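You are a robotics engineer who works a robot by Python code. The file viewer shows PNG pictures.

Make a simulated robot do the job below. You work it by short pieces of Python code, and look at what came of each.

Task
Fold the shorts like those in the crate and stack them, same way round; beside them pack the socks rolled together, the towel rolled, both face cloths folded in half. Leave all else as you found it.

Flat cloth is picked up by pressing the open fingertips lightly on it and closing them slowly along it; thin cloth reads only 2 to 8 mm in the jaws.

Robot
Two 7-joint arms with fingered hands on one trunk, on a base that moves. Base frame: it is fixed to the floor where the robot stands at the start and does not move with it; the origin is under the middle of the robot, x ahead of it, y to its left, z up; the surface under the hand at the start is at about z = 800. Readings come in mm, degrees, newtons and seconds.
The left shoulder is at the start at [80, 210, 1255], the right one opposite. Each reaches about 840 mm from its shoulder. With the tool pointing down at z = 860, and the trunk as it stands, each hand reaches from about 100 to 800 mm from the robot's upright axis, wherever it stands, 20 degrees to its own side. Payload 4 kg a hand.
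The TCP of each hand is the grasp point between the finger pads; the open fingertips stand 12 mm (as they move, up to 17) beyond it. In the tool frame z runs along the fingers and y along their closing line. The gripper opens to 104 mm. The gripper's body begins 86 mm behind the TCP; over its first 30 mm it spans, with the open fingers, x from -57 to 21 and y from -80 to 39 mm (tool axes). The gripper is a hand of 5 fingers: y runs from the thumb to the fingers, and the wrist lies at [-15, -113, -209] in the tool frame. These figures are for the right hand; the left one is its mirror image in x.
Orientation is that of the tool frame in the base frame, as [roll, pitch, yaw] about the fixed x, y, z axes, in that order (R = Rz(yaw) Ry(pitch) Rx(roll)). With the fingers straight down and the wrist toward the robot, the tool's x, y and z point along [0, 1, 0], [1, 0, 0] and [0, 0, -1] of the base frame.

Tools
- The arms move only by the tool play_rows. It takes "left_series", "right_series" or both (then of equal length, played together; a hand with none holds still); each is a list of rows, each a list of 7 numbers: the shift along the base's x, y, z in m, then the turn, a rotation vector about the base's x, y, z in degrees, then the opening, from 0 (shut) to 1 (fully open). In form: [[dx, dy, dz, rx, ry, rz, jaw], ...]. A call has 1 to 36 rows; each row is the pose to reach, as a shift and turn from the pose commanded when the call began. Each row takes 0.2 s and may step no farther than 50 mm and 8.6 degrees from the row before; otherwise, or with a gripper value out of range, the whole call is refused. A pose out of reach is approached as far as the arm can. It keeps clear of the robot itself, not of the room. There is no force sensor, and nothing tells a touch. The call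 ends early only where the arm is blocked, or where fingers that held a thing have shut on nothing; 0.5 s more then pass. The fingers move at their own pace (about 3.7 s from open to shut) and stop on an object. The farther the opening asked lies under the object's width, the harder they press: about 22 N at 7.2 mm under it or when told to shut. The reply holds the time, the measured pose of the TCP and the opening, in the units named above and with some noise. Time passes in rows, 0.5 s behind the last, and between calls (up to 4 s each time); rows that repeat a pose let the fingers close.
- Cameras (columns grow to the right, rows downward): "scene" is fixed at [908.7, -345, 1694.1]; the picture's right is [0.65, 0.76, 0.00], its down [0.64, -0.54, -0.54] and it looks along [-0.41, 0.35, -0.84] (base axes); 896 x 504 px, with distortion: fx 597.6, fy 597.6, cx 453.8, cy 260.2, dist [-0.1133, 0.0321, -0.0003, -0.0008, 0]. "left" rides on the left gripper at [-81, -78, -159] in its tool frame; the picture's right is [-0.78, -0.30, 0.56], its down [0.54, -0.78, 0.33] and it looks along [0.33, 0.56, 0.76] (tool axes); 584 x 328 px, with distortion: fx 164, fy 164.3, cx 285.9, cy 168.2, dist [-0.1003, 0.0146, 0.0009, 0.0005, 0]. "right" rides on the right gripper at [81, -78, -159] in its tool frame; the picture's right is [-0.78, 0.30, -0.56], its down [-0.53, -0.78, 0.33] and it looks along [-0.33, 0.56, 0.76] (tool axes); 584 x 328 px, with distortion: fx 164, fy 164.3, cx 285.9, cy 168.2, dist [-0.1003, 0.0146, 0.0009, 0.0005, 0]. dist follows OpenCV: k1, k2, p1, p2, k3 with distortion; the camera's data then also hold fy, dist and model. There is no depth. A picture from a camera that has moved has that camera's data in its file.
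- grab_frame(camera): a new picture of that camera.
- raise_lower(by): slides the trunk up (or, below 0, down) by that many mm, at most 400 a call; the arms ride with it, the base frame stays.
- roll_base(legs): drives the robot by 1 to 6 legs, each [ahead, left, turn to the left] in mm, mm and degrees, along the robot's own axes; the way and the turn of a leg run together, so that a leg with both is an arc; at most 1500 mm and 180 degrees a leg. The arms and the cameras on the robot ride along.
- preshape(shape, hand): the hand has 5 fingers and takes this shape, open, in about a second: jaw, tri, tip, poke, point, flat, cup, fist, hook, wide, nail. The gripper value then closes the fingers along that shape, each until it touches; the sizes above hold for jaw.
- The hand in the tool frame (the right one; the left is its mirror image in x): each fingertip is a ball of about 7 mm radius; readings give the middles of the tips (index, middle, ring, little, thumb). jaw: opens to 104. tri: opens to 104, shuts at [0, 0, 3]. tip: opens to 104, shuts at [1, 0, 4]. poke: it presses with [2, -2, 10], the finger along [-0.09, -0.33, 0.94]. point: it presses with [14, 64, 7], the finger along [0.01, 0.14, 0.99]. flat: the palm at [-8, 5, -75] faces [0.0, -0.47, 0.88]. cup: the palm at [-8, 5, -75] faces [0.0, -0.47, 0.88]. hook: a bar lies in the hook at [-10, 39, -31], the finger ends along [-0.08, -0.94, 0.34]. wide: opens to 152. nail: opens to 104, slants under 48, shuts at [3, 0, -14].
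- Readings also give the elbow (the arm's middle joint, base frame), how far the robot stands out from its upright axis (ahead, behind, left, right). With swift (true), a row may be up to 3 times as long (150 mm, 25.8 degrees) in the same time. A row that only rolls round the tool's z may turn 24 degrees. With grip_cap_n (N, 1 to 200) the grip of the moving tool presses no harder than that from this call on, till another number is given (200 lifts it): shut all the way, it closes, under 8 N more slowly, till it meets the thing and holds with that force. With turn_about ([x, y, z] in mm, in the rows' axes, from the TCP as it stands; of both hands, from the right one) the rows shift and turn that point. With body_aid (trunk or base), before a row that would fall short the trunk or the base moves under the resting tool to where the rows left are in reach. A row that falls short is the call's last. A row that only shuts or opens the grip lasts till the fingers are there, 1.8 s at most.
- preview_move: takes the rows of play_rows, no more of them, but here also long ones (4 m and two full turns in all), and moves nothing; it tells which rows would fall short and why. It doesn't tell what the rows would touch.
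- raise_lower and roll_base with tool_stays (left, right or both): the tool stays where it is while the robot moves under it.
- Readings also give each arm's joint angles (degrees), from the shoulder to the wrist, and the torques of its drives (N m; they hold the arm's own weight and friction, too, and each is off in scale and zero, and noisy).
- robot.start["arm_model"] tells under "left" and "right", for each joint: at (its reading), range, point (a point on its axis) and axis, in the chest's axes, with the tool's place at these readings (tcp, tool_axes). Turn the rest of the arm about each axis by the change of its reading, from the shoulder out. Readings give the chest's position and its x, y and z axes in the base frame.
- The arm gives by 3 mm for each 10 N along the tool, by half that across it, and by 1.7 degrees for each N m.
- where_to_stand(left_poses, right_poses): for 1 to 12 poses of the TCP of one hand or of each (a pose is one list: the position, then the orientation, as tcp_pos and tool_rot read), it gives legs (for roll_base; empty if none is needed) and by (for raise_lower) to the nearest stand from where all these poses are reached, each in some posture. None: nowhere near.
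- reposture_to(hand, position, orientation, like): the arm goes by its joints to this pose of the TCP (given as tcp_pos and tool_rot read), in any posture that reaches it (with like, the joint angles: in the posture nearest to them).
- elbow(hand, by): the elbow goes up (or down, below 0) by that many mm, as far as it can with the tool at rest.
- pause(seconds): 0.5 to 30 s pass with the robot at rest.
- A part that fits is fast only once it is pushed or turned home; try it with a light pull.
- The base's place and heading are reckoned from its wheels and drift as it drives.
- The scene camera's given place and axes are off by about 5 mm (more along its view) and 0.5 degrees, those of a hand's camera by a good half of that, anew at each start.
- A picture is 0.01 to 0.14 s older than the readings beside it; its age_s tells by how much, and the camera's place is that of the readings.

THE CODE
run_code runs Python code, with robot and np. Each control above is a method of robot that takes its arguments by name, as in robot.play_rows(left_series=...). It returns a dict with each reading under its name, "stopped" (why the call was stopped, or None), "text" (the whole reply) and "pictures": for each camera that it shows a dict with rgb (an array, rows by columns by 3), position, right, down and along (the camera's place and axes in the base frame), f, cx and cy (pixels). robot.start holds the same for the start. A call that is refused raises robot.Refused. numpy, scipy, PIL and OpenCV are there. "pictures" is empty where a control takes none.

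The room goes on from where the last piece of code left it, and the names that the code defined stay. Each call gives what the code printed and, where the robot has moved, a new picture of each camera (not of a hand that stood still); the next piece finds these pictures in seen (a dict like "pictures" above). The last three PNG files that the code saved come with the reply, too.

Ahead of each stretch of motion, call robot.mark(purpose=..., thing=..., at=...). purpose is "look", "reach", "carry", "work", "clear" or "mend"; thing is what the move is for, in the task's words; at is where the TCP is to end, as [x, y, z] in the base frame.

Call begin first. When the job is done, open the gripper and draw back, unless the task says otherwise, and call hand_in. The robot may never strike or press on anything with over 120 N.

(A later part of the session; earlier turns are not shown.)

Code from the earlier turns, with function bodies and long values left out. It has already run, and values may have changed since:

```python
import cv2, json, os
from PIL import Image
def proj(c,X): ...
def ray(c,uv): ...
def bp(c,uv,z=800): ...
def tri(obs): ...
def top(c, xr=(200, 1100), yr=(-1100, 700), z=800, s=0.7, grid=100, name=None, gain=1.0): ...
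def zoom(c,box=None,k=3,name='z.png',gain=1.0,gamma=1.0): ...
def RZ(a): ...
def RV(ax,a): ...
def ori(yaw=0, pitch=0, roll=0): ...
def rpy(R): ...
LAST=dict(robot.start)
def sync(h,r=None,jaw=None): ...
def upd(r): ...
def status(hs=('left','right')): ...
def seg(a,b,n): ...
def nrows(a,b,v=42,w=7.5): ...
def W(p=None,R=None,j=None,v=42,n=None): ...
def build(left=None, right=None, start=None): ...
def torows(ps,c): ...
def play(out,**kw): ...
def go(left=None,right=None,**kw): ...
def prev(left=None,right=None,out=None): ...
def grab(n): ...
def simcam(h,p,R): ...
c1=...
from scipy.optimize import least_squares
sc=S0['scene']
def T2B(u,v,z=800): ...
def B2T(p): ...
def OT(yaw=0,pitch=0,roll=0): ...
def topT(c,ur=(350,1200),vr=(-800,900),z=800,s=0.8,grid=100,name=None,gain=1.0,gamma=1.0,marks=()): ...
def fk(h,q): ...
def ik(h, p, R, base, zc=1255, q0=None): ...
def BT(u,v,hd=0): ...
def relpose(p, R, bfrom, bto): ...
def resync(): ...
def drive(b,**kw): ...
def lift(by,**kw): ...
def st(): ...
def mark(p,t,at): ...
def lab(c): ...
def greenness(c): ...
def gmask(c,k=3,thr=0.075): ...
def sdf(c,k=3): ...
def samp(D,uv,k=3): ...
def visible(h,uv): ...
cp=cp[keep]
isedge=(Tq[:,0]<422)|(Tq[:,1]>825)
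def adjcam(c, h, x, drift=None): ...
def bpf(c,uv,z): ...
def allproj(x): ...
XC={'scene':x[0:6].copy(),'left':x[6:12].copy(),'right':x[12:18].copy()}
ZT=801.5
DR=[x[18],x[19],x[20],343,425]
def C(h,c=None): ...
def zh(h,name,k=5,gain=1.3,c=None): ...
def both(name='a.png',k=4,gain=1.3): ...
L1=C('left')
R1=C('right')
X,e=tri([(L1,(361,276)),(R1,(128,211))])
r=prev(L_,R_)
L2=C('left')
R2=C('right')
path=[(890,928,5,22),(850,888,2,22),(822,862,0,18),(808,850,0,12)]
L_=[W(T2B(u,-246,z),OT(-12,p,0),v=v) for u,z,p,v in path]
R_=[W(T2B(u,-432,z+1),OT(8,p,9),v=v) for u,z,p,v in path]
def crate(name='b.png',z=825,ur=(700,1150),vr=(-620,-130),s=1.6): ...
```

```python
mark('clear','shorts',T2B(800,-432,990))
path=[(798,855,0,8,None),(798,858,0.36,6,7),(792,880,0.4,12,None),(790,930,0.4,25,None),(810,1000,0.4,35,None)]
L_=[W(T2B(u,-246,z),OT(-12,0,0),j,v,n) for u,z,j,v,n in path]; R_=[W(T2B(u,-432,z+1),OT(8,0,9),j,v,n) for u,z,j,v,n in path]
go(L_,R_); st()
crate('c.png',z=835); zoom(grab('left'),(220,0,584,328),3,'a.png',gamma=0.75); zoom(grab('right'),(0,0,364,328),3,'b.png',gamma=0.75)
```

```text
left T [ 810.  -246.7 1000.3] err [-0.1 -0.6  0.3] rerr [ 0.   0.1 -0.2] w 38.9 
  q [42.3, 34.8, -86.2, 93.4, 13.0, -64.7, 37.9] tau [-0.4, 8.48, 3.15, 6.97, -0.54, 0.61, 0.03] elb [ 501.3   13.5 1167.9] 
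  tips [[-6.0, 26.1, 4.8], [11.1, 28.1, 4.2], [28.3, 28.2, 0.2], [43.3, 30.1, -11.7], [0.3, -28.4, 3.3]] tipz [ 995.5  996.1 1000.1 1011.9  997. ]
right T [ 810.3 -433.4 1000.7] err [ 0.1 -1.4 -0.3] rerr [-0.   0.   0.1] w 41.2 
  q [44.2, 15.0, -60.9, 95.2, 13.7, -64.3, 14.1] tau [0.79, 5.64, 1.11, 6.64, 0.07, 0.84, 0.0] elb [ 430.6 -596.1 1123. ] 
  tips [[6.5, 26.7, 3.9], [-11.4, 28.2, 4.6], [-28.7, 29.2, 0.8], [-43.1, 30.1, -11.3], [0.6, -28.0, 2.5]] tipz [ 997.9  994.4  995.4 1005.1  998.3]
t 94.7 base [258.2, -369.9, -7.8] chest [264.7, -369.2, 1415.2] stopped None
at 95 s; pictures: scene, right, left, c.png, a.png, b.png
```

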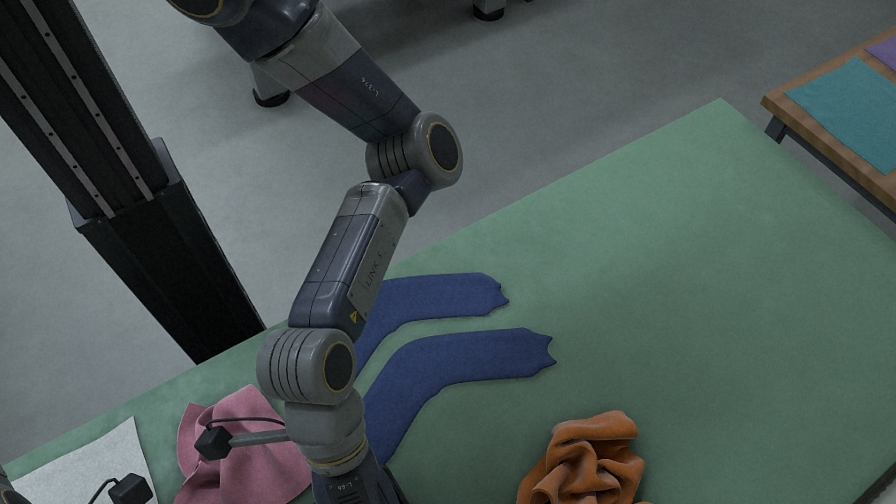

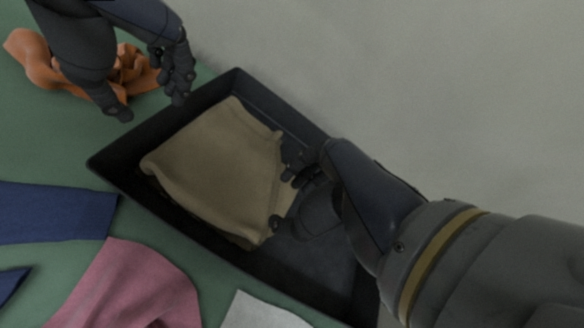

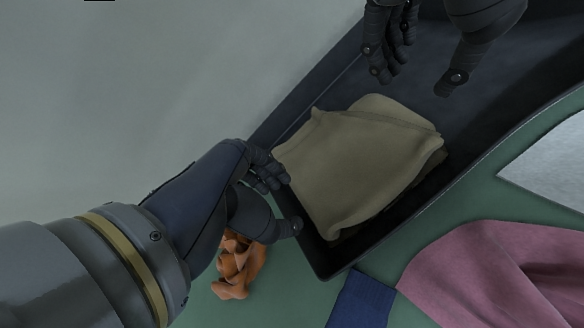

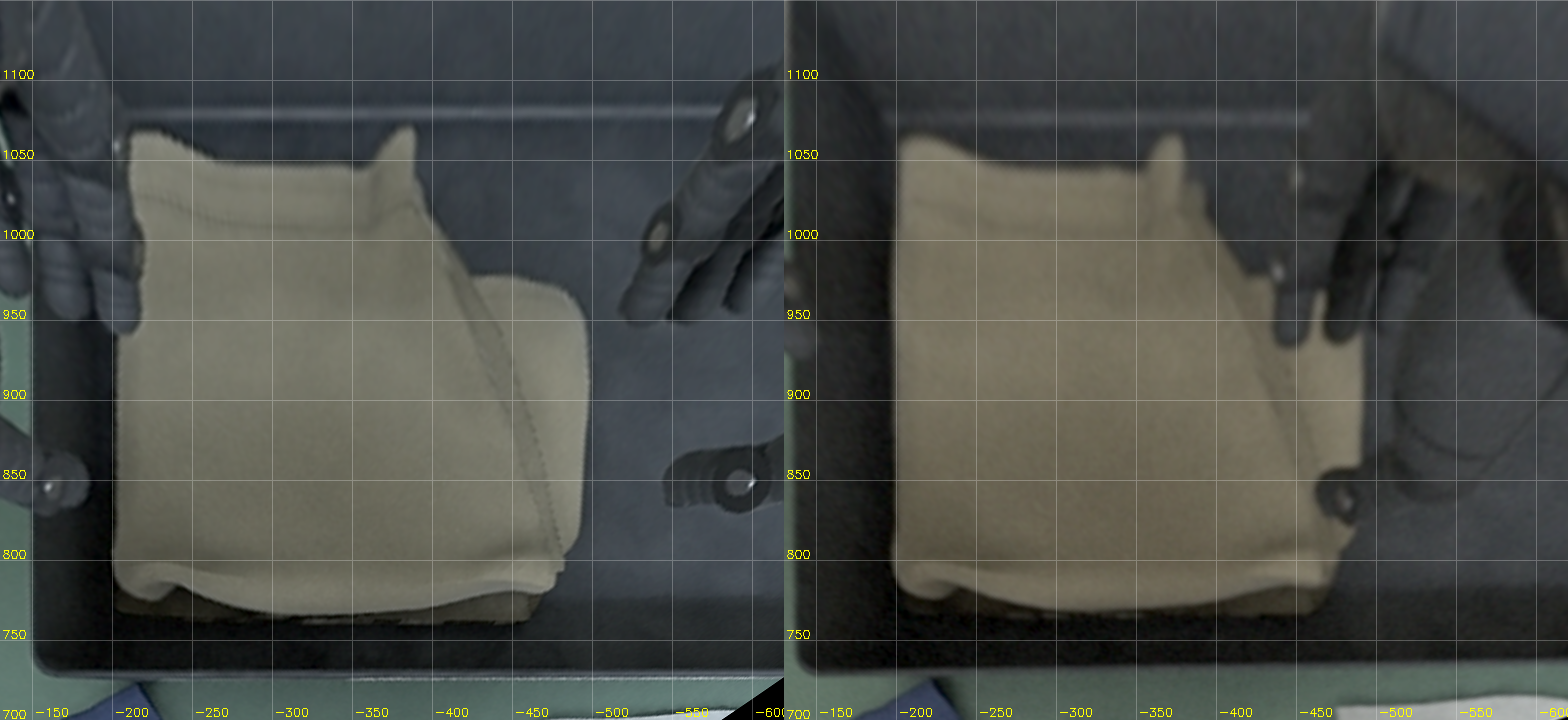

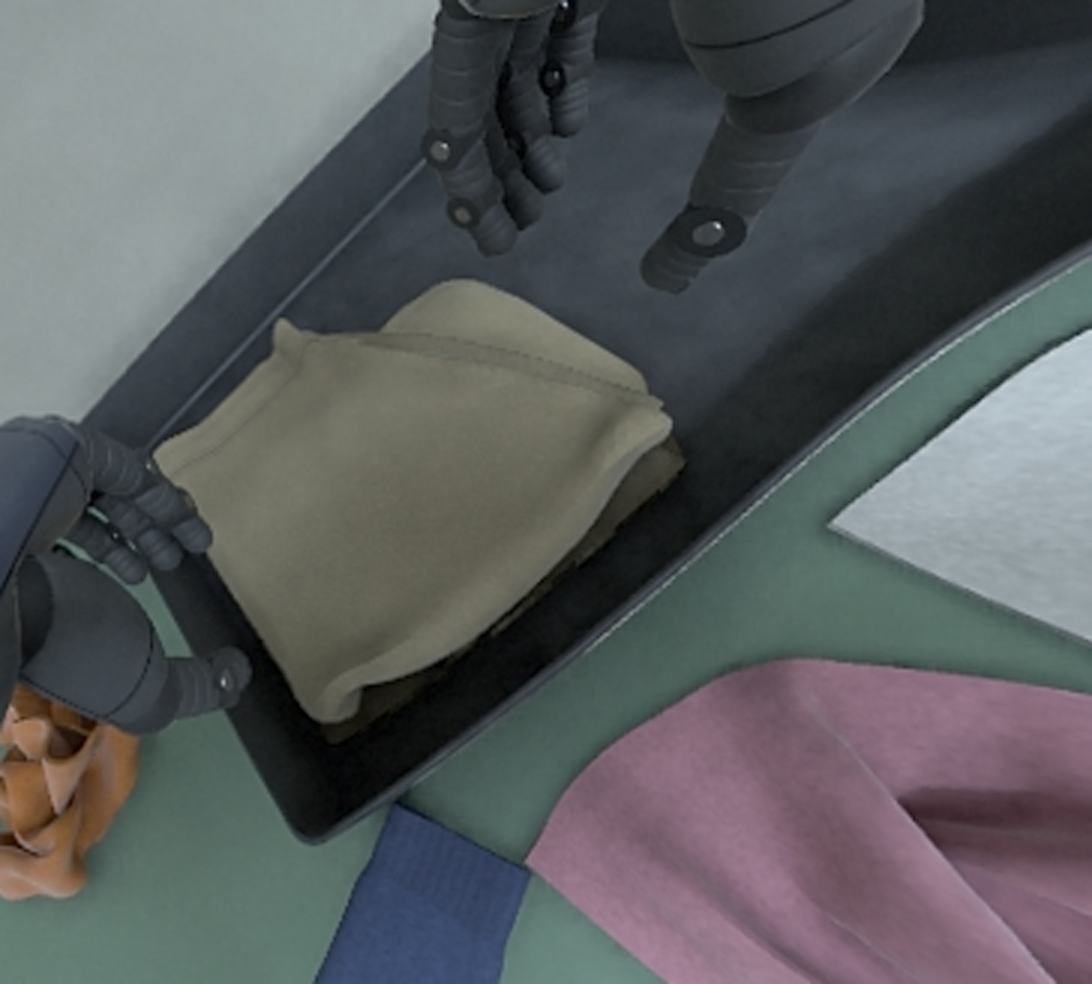

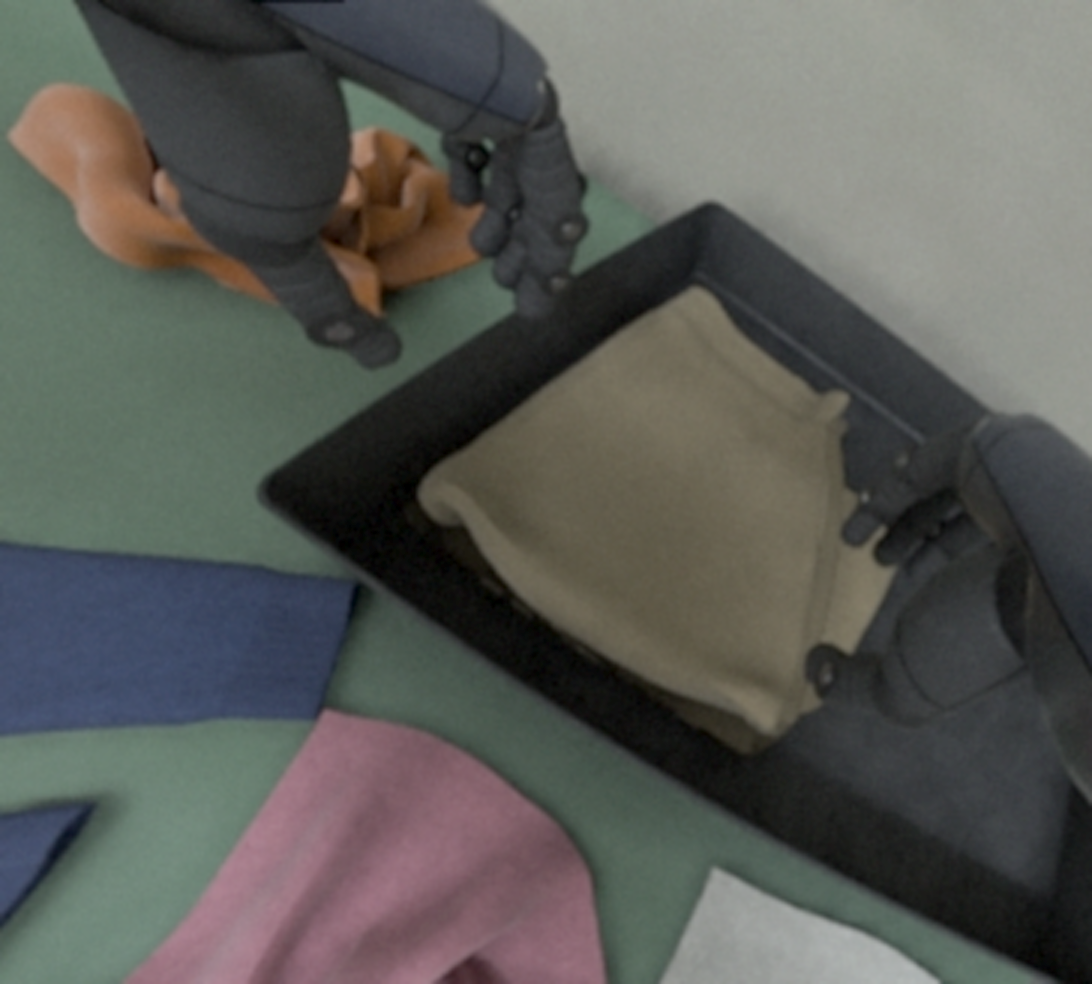

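```python
L3=C('left');R3=C('right')
for n,o in [('waist corner',[(L3,(220+283/3,320/3)),(R3,(842/3,394/3))]),('waist left',[(L3,(220+156/3,448/3)),(R3,(700/3,288/3))]),('left dent',[(L3,(220+352/3,682/3)),(R3,(466/3,503/3))]),('right ridge end',[(L3,(220+668/3,425/3)),(R3,(775/3,730/3))]),('model corner',[(L3,(220+684/3,465/3)),(R3,(752/3,752/3))]),('crate corner',[(L3,(220+312/3,840/3)),(R3,(262/3,490/3))]),('white corner',[(L3,(220+829/3,525/3)),(R3,(714/3,870/3))]),('sock corner',[(L3,(220+528/3,868/3)),(R3,(320/3,712/3))]),('waist seam',[(L3,(220+290/3,378/3)),(R3,(815/3,422/3))])]:
    X,e=tri(o); print(n,B2T(X),e)
a=topT(L3,(350,750),(-800,-150),z=803,s=1.6,grid=50,name='a.png')
b_=topT(R3,(700,1150),(-200,300),z=830,s=1.6,grid=50,gain=1.3,name='b.png')
```

```text
waist corner [1009.2 -374.9  885.9] [0.4, 0.4]
waist left [1023.4 -230.7  873.8] [0.7, 0.7]
left dent [ 787.4 -242.2  858.3] [2.9, 2.9]
right ridge end [ 783.2 -466.   846.9] [3.2, 3.2]
model corner [ 768.5 -467.   814.8] [4.2, 4.2]
crate corner [ 731.  -181.7  883.8] [2.0, 2.0]
white corner [ 701.1 -484.   808.8] [3.3, 3.3]
sock corner [ 660.9 -248.1  803.7] [2.7, 2.7]
waist seam [1082.5 -362.3  752.5] [1.4, 1.4]
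at 95 s; pictures: a.png, b.png
```

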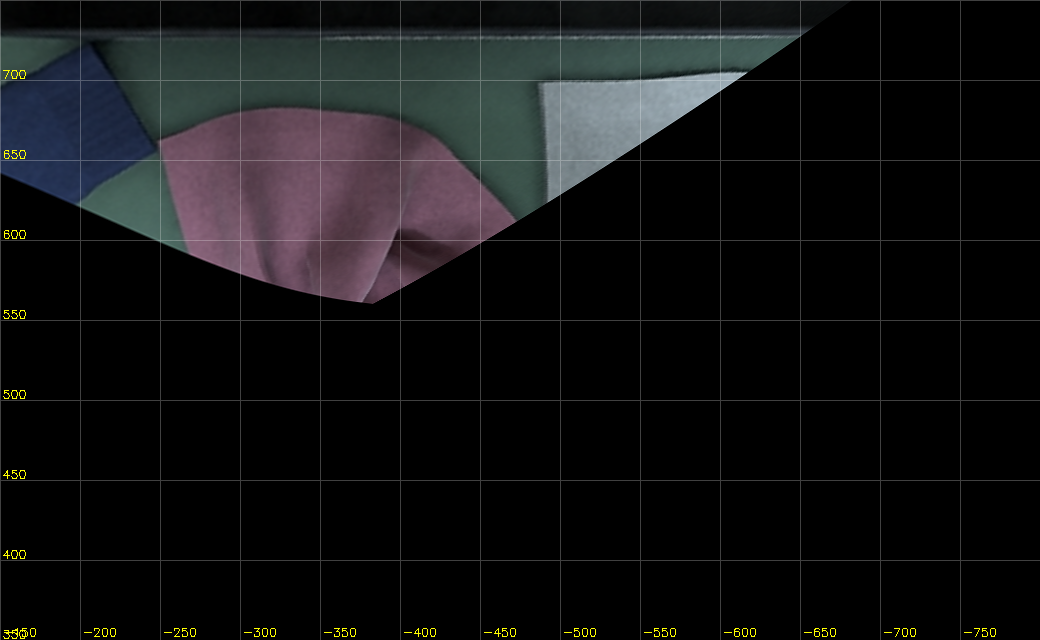

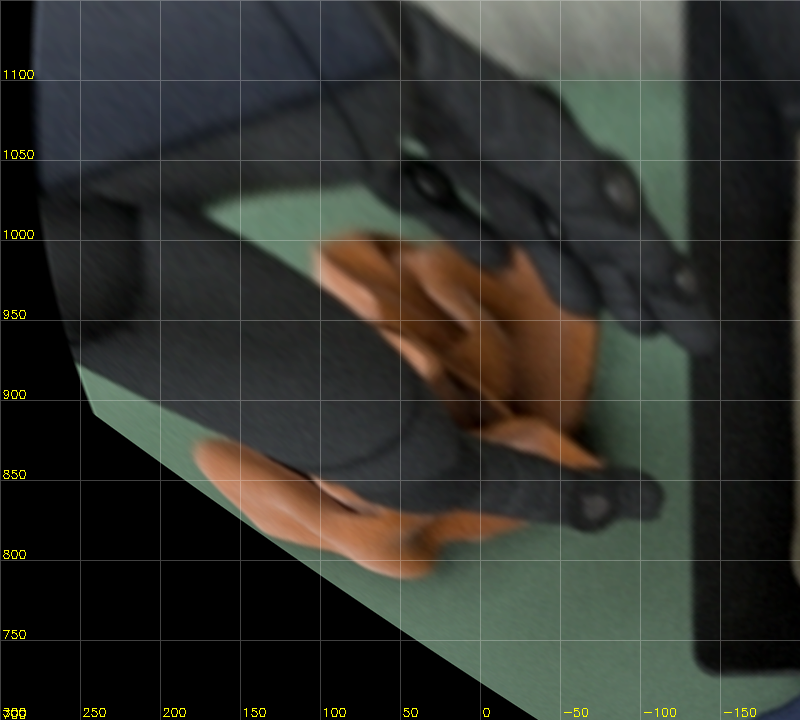

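```python
def contour_pts(c,box,step=8,zc=None):
    m=gmask(c); cn,_=cv2.findContours(m,cv2.RETR_LIST,cv2.CHAIN_APPROX_NONE)
    p=np.vstack([c_[:,0,:] for c_ in cn if len(c_)>300])[::step]; p=(p+0.5)/3-0.5
    p=p[(p[:,0]>4)&(p[:,0]<891)&(p[:,1]<499)&(p[:,1]>4)]
    X=bpf(adjcam(c,'scene',XC['scene']),p,zc or ZT+1.5); T=B2T(X)
    return X[(T[:,0]>box[0])&(T[:,0]<box[1])&(T[:,1]>box[2])&(T[:,1]<box[3])]
XS0=bpf(adjcam(sc,'scene',XC['scene']),cp,ZT+np.where(isedge,0,2.)); T0=B2T(XS0)
XEDGE=XS0[isedge]; XWHITE=XS0[(~isedge)&(T0[:,1]<-460)]; XSOCK=XS0[(~isedge)&(T0[:,1]>-260)&(T0[:,1]<130)]
def localize(X,views):
    global DR
    b=LAST['robot x, y, heading']; Ds=[sdf(c) for h,c in views]; d=np.array([DR[0],DR[1],0.])
    pr=lambda d:[proj(adjcam(c,h,XC[h],[*d,b[0],b[1]]),X) for h,c in views]
    for fs in (3,1.5,0.7):
        vis=[visible(h,uv) for (h,c),uv in zip(views,pr(d))]
        f=lambda d:np.r_[np.concatenate([samp(D,np.nan_to_num(uv[v])) for D,uv,v in zip(Ds,pr(d),vis)]),d/[10,10,0.5]]
        d=least_squares(f,d,loss='cauchy',f_scale=fs,x_scale=[5,5,.5]).x
    print('drift',np.round(d,2),'n',[int(v.sum()) for v in vis],'med',np.round(np.median(np.abs(f(d))),2)); DR=[*d,b[0],b[1]]
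localize(np.vstack([XEDGE,XWHITE,XSOCK]),[('left',seen['left']),('right',seen['right'])])
topT(C('scene',sc),(380,780),(-320,220),z=804,s=2.5,gain=1.4,grid=50,name='a.png')
b=BT(240,150,-20)
for z in (1315,):
    print(ik('left',T2B(530,115,814),OT(-117),b,z,[60,40,-80,100,70,-80,-70]),ik('right',T2B(540,-195,814),OT(27),b,z),ik('right',T2B(675,-190,830),OT(20,25),b,z),sep='\n')
    for p in (35,0,-40,-80): print(p,ik('left',T2B(640,100,825),OT(-112,p),b,z,[60,40,-80,100,70,-80,-70]))
```

```text
drift [-2.69  6.41 -0.8 ] n [24, 49] med 0.64
(array([  69.,   41., -123.,   95.,   70.,  -51.,  -63.]), 0.0, array([ 508.7,  487.7, 1097. ]), array([ 594.8,  209.3, 1023.3]))
(array([ 26.,  -1.,  -3.,  88.,  35., -76., -75.]), 0.0, array([ 224.1,  -56.7, 1015.6]), array([ 445.6, -259.9, 1023.2]))
(array([ 25.,   9., -10.,  69.,  66., -54., -85.]), 0.0, array([ 259.2,  -95.4, 1016. ]), array([ 500.3, -269.5,  971.6]))
35 (array([  53.,   25.,  -67.,   53.,   98.,  -83., -114.]), 0.0, array([ 475.3,  401.2, 1039.5]), array([733.7, 291.9, 931.4]))
0 (array([ 55.,  29., -85.,  79.,  65., -70., -75.]), 0.0, array([ 494.2,  421.3, 1053.1]), array([ 696.4,  199.6, 1034.3]))
-40 (array([ 21.,  47., -94.,  75.,  47., -80., -31.]), 0.0, array([ 605.6,  344.5, 1111.7]), array([ 636.1,   50.3, 1058.2]))
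-80 (array([-22.,  52., -95.,  34.,  52., -96., -23.]), 0.0, array([ 575.2,  176.1, 1132.9]), array([584.1, -78.4, 973.1]))
at 95 s; pictures: a.png
```

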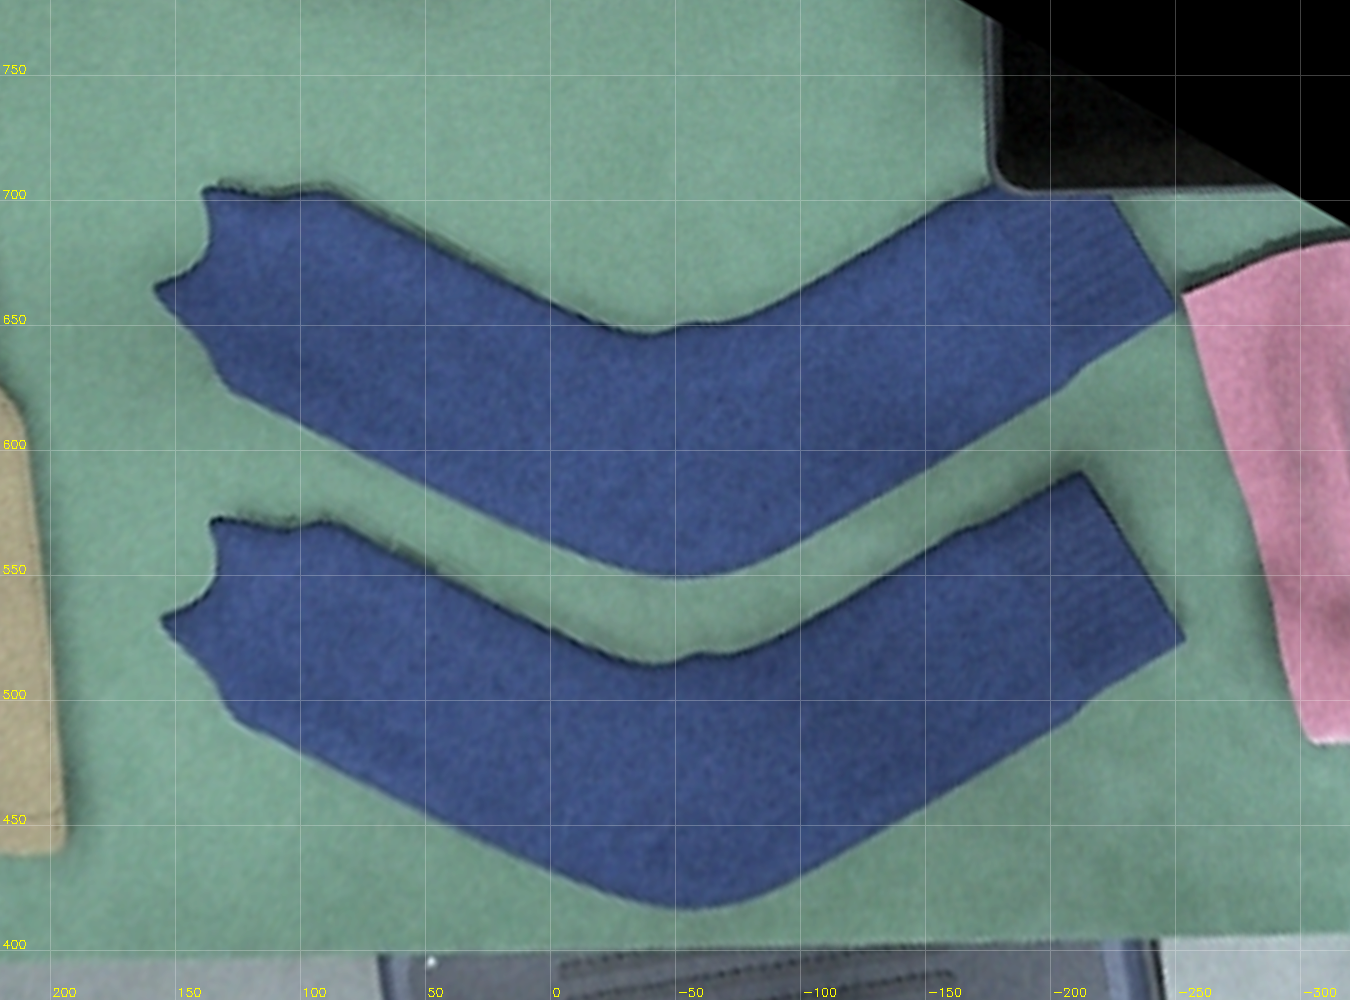

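```python
b=BT(240,150,-20); b0=LAST['robot x, y, heading']
pl,Rl=relpose(T2B(530,101,1010),OT(-117,1),b0,b); pr,Rr=relpose(T2B(538,-196,1010),OT(27,1),b0,b)
L_=[W(pl,Rl,0.4)];R_=[W(pr,Rr,0.4)]
r=prev(L_,R_)
if 'every row is in reach' in r['text']:
    mark('reach','socks',T2B(538,-196,815))
    go(L_,R_); drive(b); lift(-110); st()
    localize(np.vstack([XEDGE,XWHITE,XSOCK]),[('left',grab('left')),('right',grab('right'))])
    def three(ur,vr,z=804,s=1.5,name='a.png',cams=('scene','left','right'),marks=(),grid=50,vert=False):
        ims=[topT(C(h,grab(h)),ur,vr,z=z,s=s,grid=grid,gain={'scene':1.4,'left':1.15,'right':1.45}[h],marks=marks) for h in cams]
        Image.fromarray(np.vstack(ims) if vert else np.hstack(ims)).save(name)
    three((380,760),(-300,220),s=1.25,vert=True)
```

```text
12 rows: every row is in reach
left fingertips at the last pose, as now bent (base frame): [[539.0, -382.0, 1006.0], [555.0, -387.0, 1007.0], [571.0, -391.0, 1011.0], [585.0, -397.0, 1023.0], [559.0, -329.0, 1007.0]]
right fingertips at the last pose, as now bent (base frame): [[640.0, -624.0, 1007.0], [651.0, -637.0, 1007.0], [663.0, -649.0, 1010.0], [673.0, -660.0, 1023.0], [601.0, -663.0, 1007.0]]
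base now [266.2, 112.7, -28.2] T [247.1 149.9] -19.9 wanted [259.1 113.8 -28.3] None
left T [531.6 101.8 900.8] err [0. 0. 0.] rerr [0. 0. 0.] w 38.9 
  q [57.2, 60.5, -120.3, 111.0, 76.1, -45.1, -43.1] tau [-0.2, 7.81, 3.71, 5.52, 0.35, 0.59, -0.03] elb [ 594.6  496.  1167. ] 
  tips [[-6.0, 26.1, 4.8], [11.1, 28.1, 4.2], [28.3, 28.2, 0.2], [43.3, 30.1, -11.7], [0.3, -28.4, 3.3]] tipz [896.5 897.2 901.2 913.2 897. ]
right T [ 540.  -196.   900.2] err [0. 0. 0.] rerr [0. 0. 0.] w 41.2 
  q [75.0, 1.9, -51.6, 105.1, 36.9, -90.9, -64.5] tau [1.13, 2.15, -0.22, 5.71, 0.79, 0.51, -0.05] elb [ 233.6  -70.  1005. ] 
  tips [[6.5, 26.7, 3.9], [-11.4, 28.2, 4.6], [-28.7, 29.2, 0.8], [-43.1, 30.1, -11.3], [0.6, -28.0, 2.5]] tipz [896.8 896.1 899.9 912.  897.2]
t 102.6 base [266.2, 112.9, -28.2] chest [266.8, 113.2, 1305.2] stopped None
drift [-6.41 -6.18  1.09] n [363, 348] med 1.2
at 103 s; pictures: scene, right, left, a.png
```

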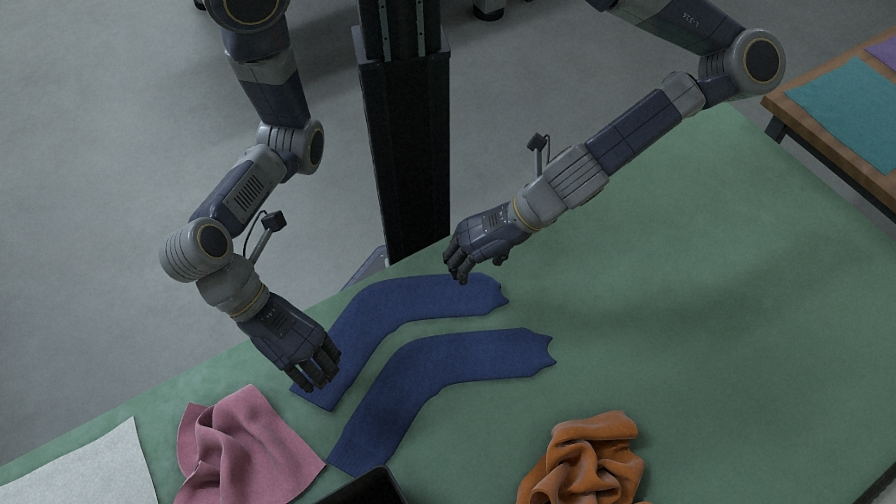

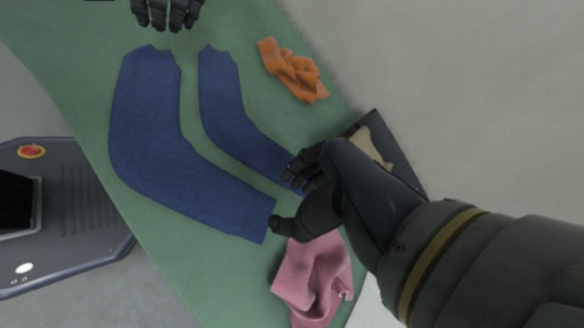

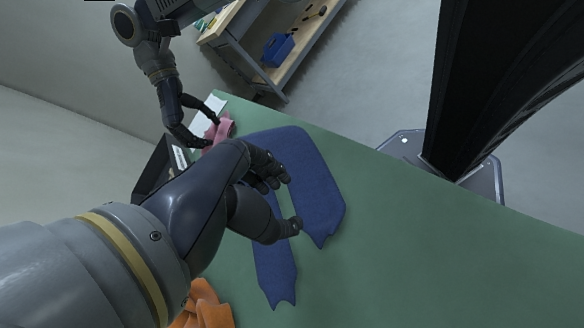

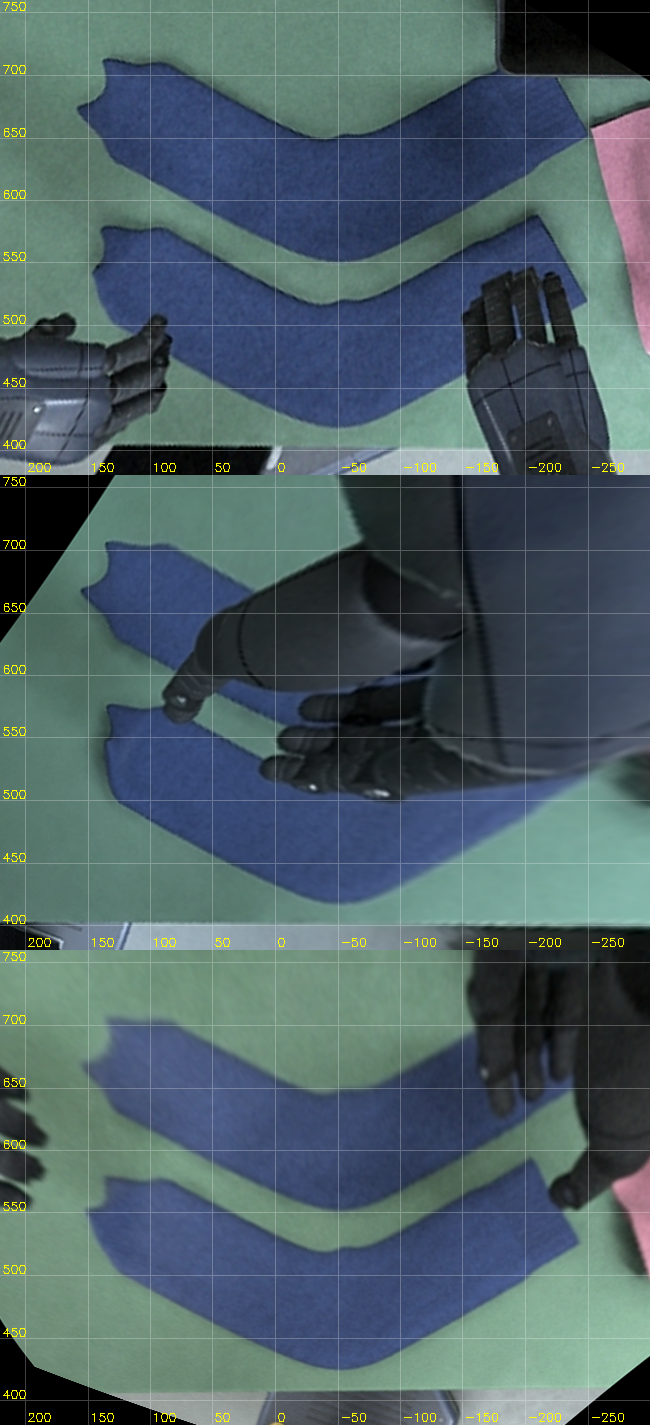

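```python
dl=np.array([np.cos(np.radians(-117)),np.sin(np.radians(-117))])
pl=T2B(532,100,810); pl2=T2B(532+12*dl[0],100+12*dl[1],810); pr=T2B(539,-188,810)
L_=[W(pl+[0,0,18],OT(-117,1),v=35),W(pl,v=9),W(pl2,j=0.08,n=8),W(j=0,n=3)]; R_=[W(pr+[0,0,18],OT(27,1)),W(pr),W(j=0.08),W(j=0)]
r=prev(L_,R_)
if 'every row is in reach' in r['text']:
    go(L_,R_); st(); both('a.png')
    mark('carry','socks',T2B(671,-186,830))
    go([W(T2B(535,89,850),v=14),W(T2B(555,90,940),v=25)],[W(T2B(545,-188,850)),W(T2B(567,-187,940))]); st(); both('b.png'); zoom(grab('scene'),(200,180,600,504),3,'c.png',gain=1.4)
```

```text
16 rows: every row is in reach
left fingertips at the last pose, as now bent (base frame): [[513.0, -7.0, 805.0], [527.0, -17.0, 806.0], [540.0, -27.0, 810.0], [552.0, -37.0, 822.0], [551.0, 36.0, 806.0]]
right fingertips at the last pose, as now bent (base frame): [[530.0, -249.0, 806.0], [536.0, -265.0, 806.0], [543.0, -281.0, 809.0], [548.0, -295.0, 822.0], [480.0, -273.0, 806.0]]
left T [525.7  88.8 812.7] err [-0.9 -0.4  2.7] rerr [-0.5  0.1  0.2] w 5.9 
  q [54.7, 50.2, -126.4, 95.8, 74.5, -37.6, -52.7] tau [-0.56, 7.67, 2.52, 2.82, -0.24, 0.19, -0.12] elb [ 579.1  470.5 1123. ] 
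  tips [[-4.6, 10.1, 3.9], [11.3, 7.4, 2.4], [27.4, 4.4, 0.3], [43.3, 5.9, -11.9], [0.3, -3.0, 0.5]] tipz [809.  810.5 812.6 824.9 812.1]
right T [ 539.6 -187.7  812. ] err [0.7 0.2 2. ] rerr [-0.  -0.2 -0.1] w 6.9 
  q [75.0, -5.2, -47.6, 91.8, 33.6, -78.9, -78.7] tau [0.77, 1.51, -0.62, 3.83, -0.12, -0.03, -0.07] elb [ 238.1  -32.  1008. ] 
  tips [[6.0, 10.6, 3.2], [-9.9, 7.6, 1.5], [-26.7, 6.5, -0.6], [-42.5, 8.0, -12.1], [2.7, 3.5, -2.0]] tipz [809.  810.7 812.8 824.3 814.1]
t 106.5 base [266.2, 112.9, -28.2] chest [266.0, 114.4, 1305.2] stopped None
STOPPED stopped in row 5 (right hand): the held thing left the tool; the commanded pose is now the measured one
clock: 108.1
left_tcp_pos: [550.5, 10.2, 887.0]
left_tool_rot: [178.9, -0.2, -35.1]
left_gripper_width: 1.7
left_shape: jaw
left_fingertips: [[-11.0, 8.3, 5.0], [9.7, 7.2, 2.6], [27.6, 2.1, 1.1], [42.4, 4.2, -12.2], [-2.4, -2.4, -0.4]]
left_joint angles: [54.3, 58.4, -118.7, 106.1, 77.2, -45.0, -45.5]
left_joint torques: [-0.57, 8.02, 4.32, 5.61, 0.37, 0.49, 0.0]
left_elbow: [661.0, 391.0, 1157.0]
right_tcp_pos: [521.2, -265.8, 887.9]
right_tool_rot: [179.1, 0.0, 108.6]
right_gripper_width: 0.0
right_shape: jaw
right_fingertips: [[6.0, 6.1, 5.2], [-11.1, 4.0, 3.9], [-27.8, 3.7, 0.0], [-42.9, 5
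left T [543.3  89.6 887. ] err [0. 0. 0.] rerr [0. 0. 0.] w 1.7 
  q [54.3, 58.4, -118.7, 106.1, 77.2, -45.0, -45.5] tau [-0.57, 8.02, 4.32, 5.61, 0.37, 0.49, 0.0] elb [ 597.6  482.3 1157. ] 
  tips [[-11.0, 8.3, 5.0], [9.7, 7.2, 2.6], [27.6, 2.1, 1.1], [42.4, 4.2, -12.2], [-2.4, -2.4, -0.4]] tipz [882.1 884.6 886.  899.4 887.3]
right T [ 554.1 -187.8  887.9] err [0. 0. 0.] rerr [0. 0. 0.] w 0.0 
  q [70.6, 2.0, -50.6, 102.5, 35.9, -87.0, -63.3] tau [0.59, 2.53, -0.3, 5.92, 0.93, 0.51, 0.03] elb [ 233.7  -71.  1006. ] 
  tips [[6.0, 6.1, 5.2], [-11.1, 4.0, 3.9], [-27.8, 3.7, 0.0], [-42.9, 5.7, -11.8], [0.4, -2.9, 2.2]] tipz [882.8 884.1 888.  899.8 885.7]
t 108.1 base [266.2, 112.9, -28.2] chest [267.0, 113.1, 1305.7] stopped stopped in row 5 (right hand): the held thing left the tool; the commanded pose is now the measured one
at 108 s; pictures: scene, right, left, a.png, b.png, c.png
```

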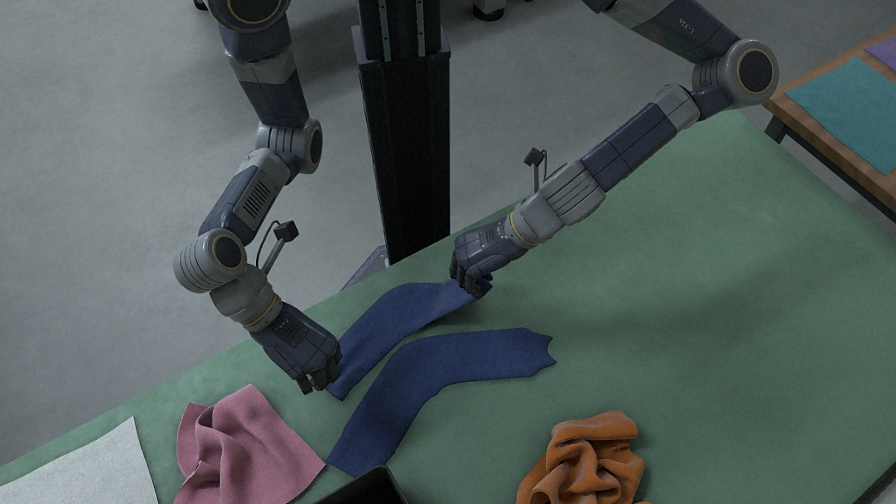

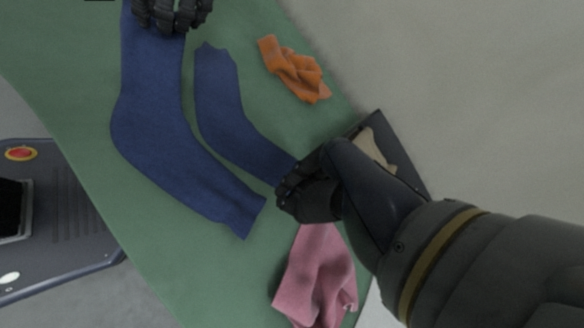

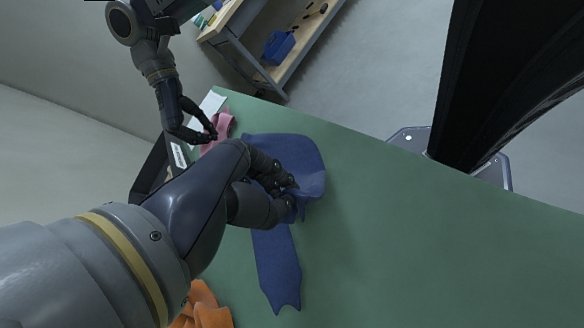

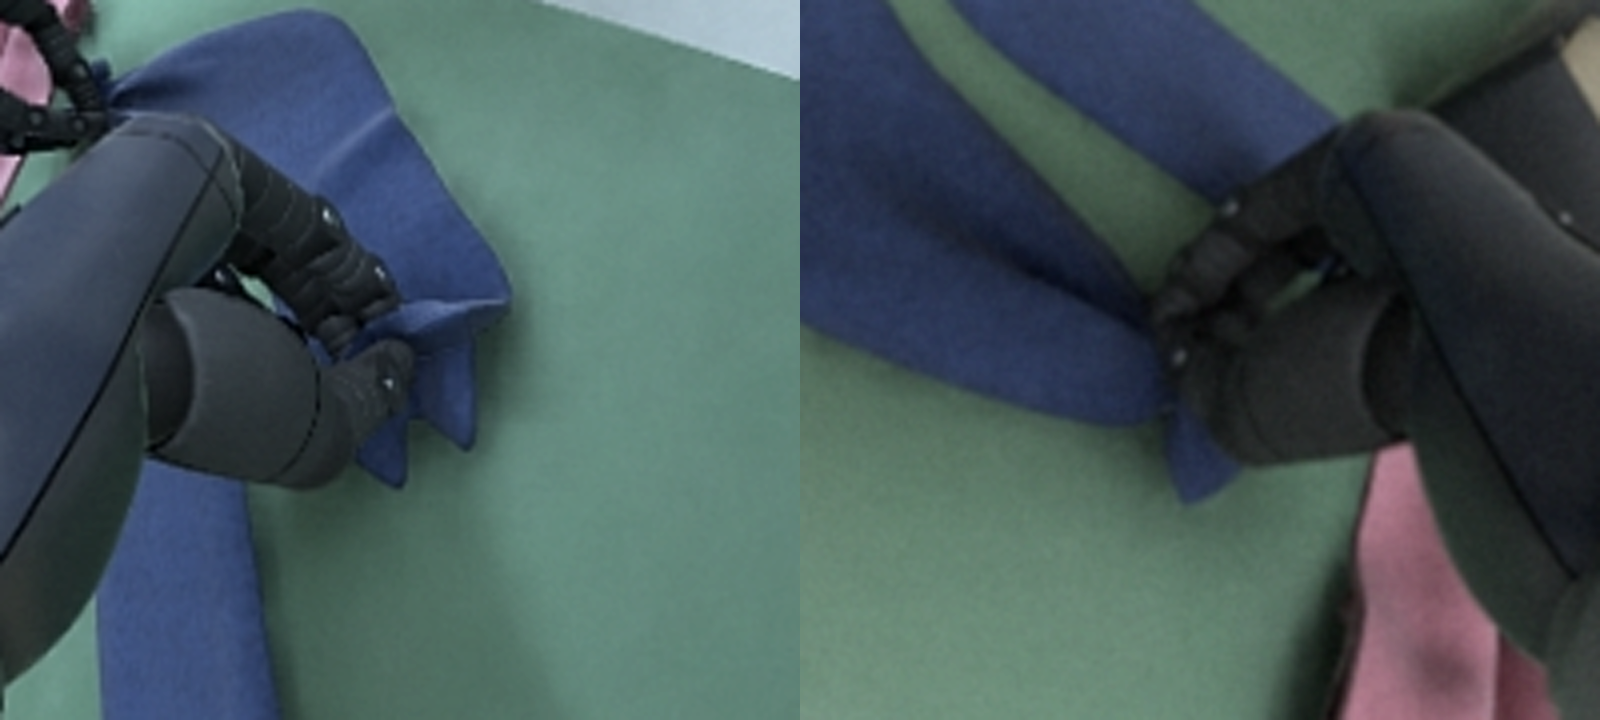

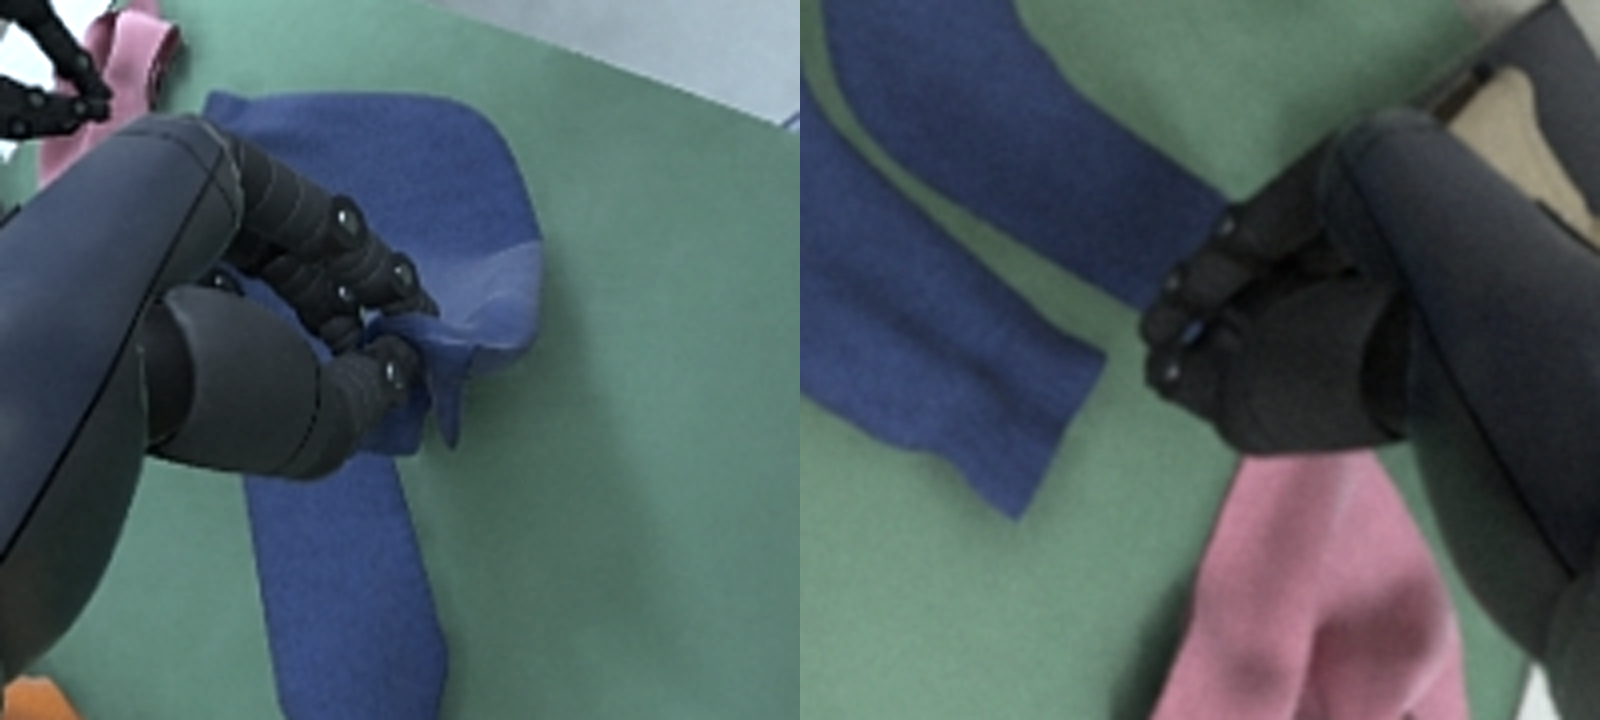

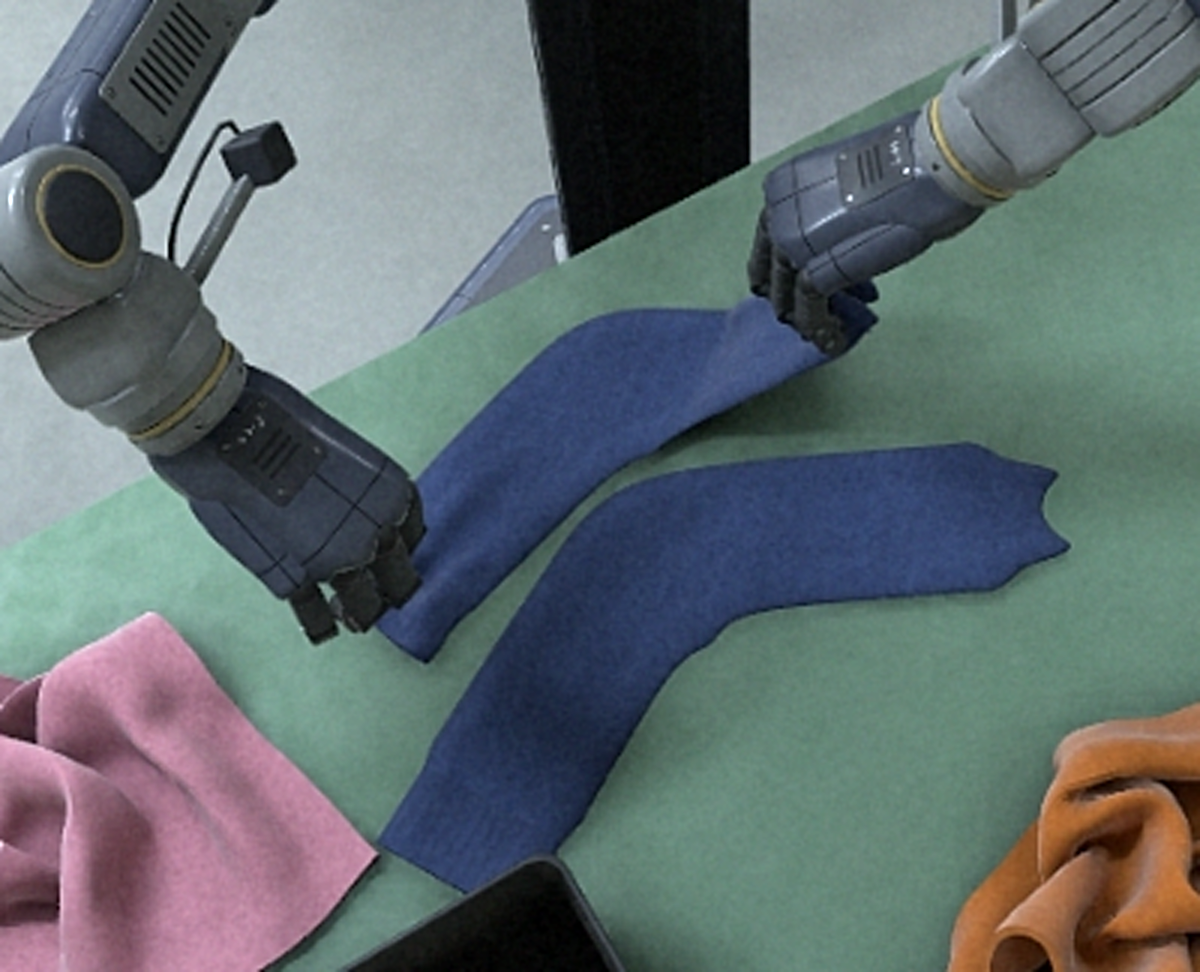

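```python
three((380,760),(-300,220),s=1.6,cams=('scene','right'))
```

```text
at 108 s; pictures: a.png
```

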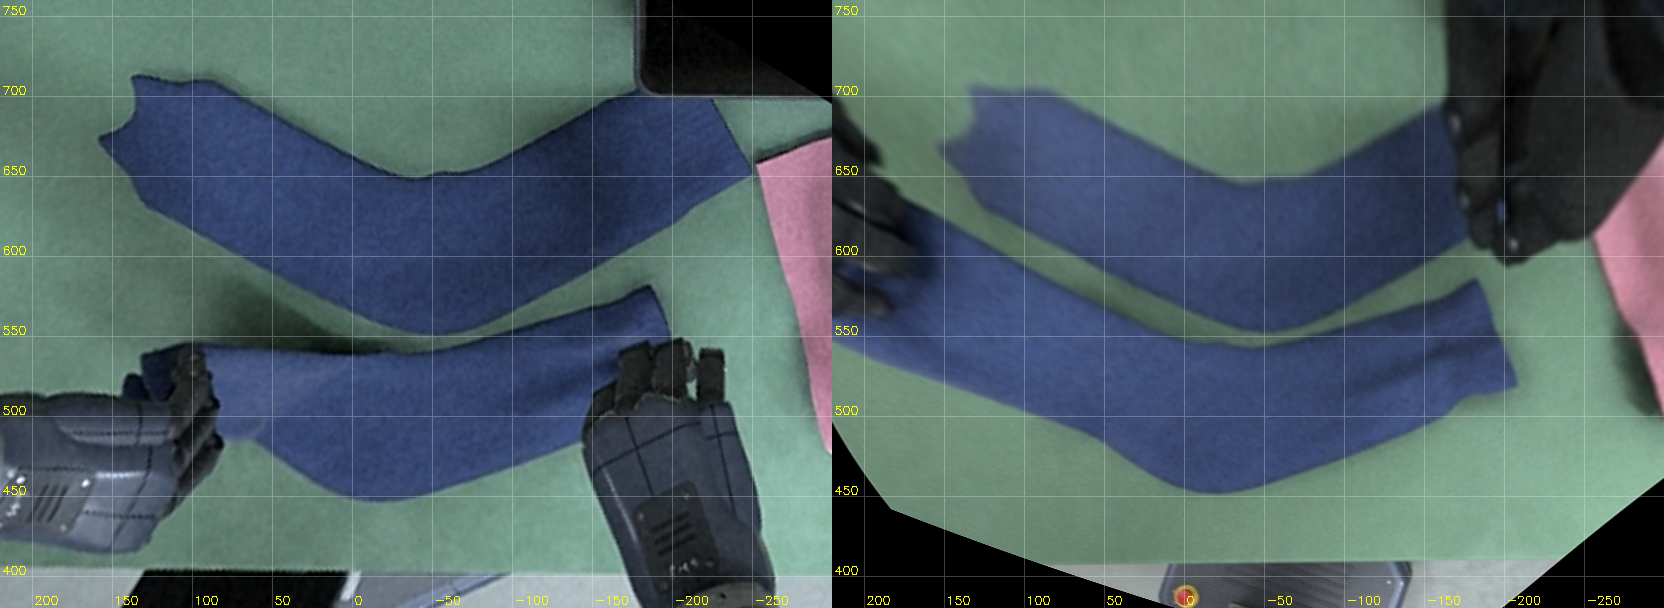

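```python
pr=T2B(537,-153,809)
mark('mend','socks',pr)
R_=[W(pr+[0,0,35],OT(18,1.5),0.48,n=9),W(pr+[0,0,12],v=14),W(pr,v=8),W(j=0.08,n=10),W(j=0,n=3)]
go(None,R_,grip_cap_n=10); st(); both('a.png')
mark('carry','socks',T2B(671,-186,830))
go(None,[W(T2B(545,-165,850),v=12),W(T2B(553,-180,888),OT(23,1),v=20)]); st(); both('b.png')
```

```text
left T [543.5  90.2 887.2] err [0.3 0.6 0.2] rerr [0. 0. 0.] w 1.3 
  q [54.3, 58.5, -118.6, 106.0, 77.3, -45.1, -45.6] tau [-0.24, 8.57, 4.15, 5.81, 0.39, 0.48, 0.0] elb [ 597.6  482.3 1157. ] 
  tips [[-11.0, 8.3, 5.0], [11.8, 7.2, 2.7], [27.6, 2.1, 1.1], [42.4, 4.2, -12.2], [-2.4, -2.4, -0.4]] tipz [882.3 884.7 886.2 899.6 887.5]
right T [ 537.9 -152.8  811.8] err [0.9 0.1 2.8] rerr [-0.1 -0.3  0. ] w 11.9 
  q [72.5, -17.7, -41.9, 98.2, 26.0, -72.8, -76.5] tau [0.97, -0.52, -0.79, 4.13, -0.13, 0.13, -0.13] elb [ 239.9   32.  1024. ] 
  tips [[5.9, 13.4, 3.9], [-11.5, 13.8, 2.8], [-27.9, 10.7, 0.0], [-42.9, 11.8, -12.4], [0.7, -5.1, 0.9]] tipz [808.3 809.5 812.2 824.7 810.7]
t 114.7 base [266.2, 112.9, -28.2] chest [266.8, 114.1, 1305.7] stopped None
left T [543.5  89.4 887.3] err [ 0.2 -0.2  0.3] rerr [-0.  -0.   0.1] w 1.3 
  q [54.3, 58.5, -118.7, 106.1, 77.3, -45.0, -45.5] tau [-0.22, 8.39, 4.02, 5.83, 0.38, 0.42, 0.04] elb [ 597.6  482.3 1157. ] 
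  tips [[-11.0, 8.3, 5.0], [11.8, 7.2, 2.7], [27.6, 2.1, 1.1], [42.4, 4.2, -12.2], [-2.4, -2.4, -0.4]] tipz [882.4 884.8 886.3 899.7 887.6]
right T [ 553.2 -180.3  888.4] err [ 0.2 -0.4  0.4] rerr [0.  0.2 0.1] w 11.9 
  q [70.0, -1.7, -49.4, 104.8, 32.2, -85.7, -61.0] tau [0.95, 1.67, -0.51, 5.83, 0.9, 0.42, -0.07] elb [ 233.9  -51.8 1006. ] 
  tips [[6.1, 13.0, 3.5], [-11.1, 12.9, 3.1], [-28.5, 8.3, -0.3], [-42.9, 11.8, -12.4], [0.7, -5.1, 0.9]] tipz [885.1 885.5 888.8 900.9 887.4]
t 116.6 base [266.2, 112.9, -28.2] chest [267.0, 112.9, 1305.6] stopped None
at 117 s; pictures: scene, right, a.png, b.png
```

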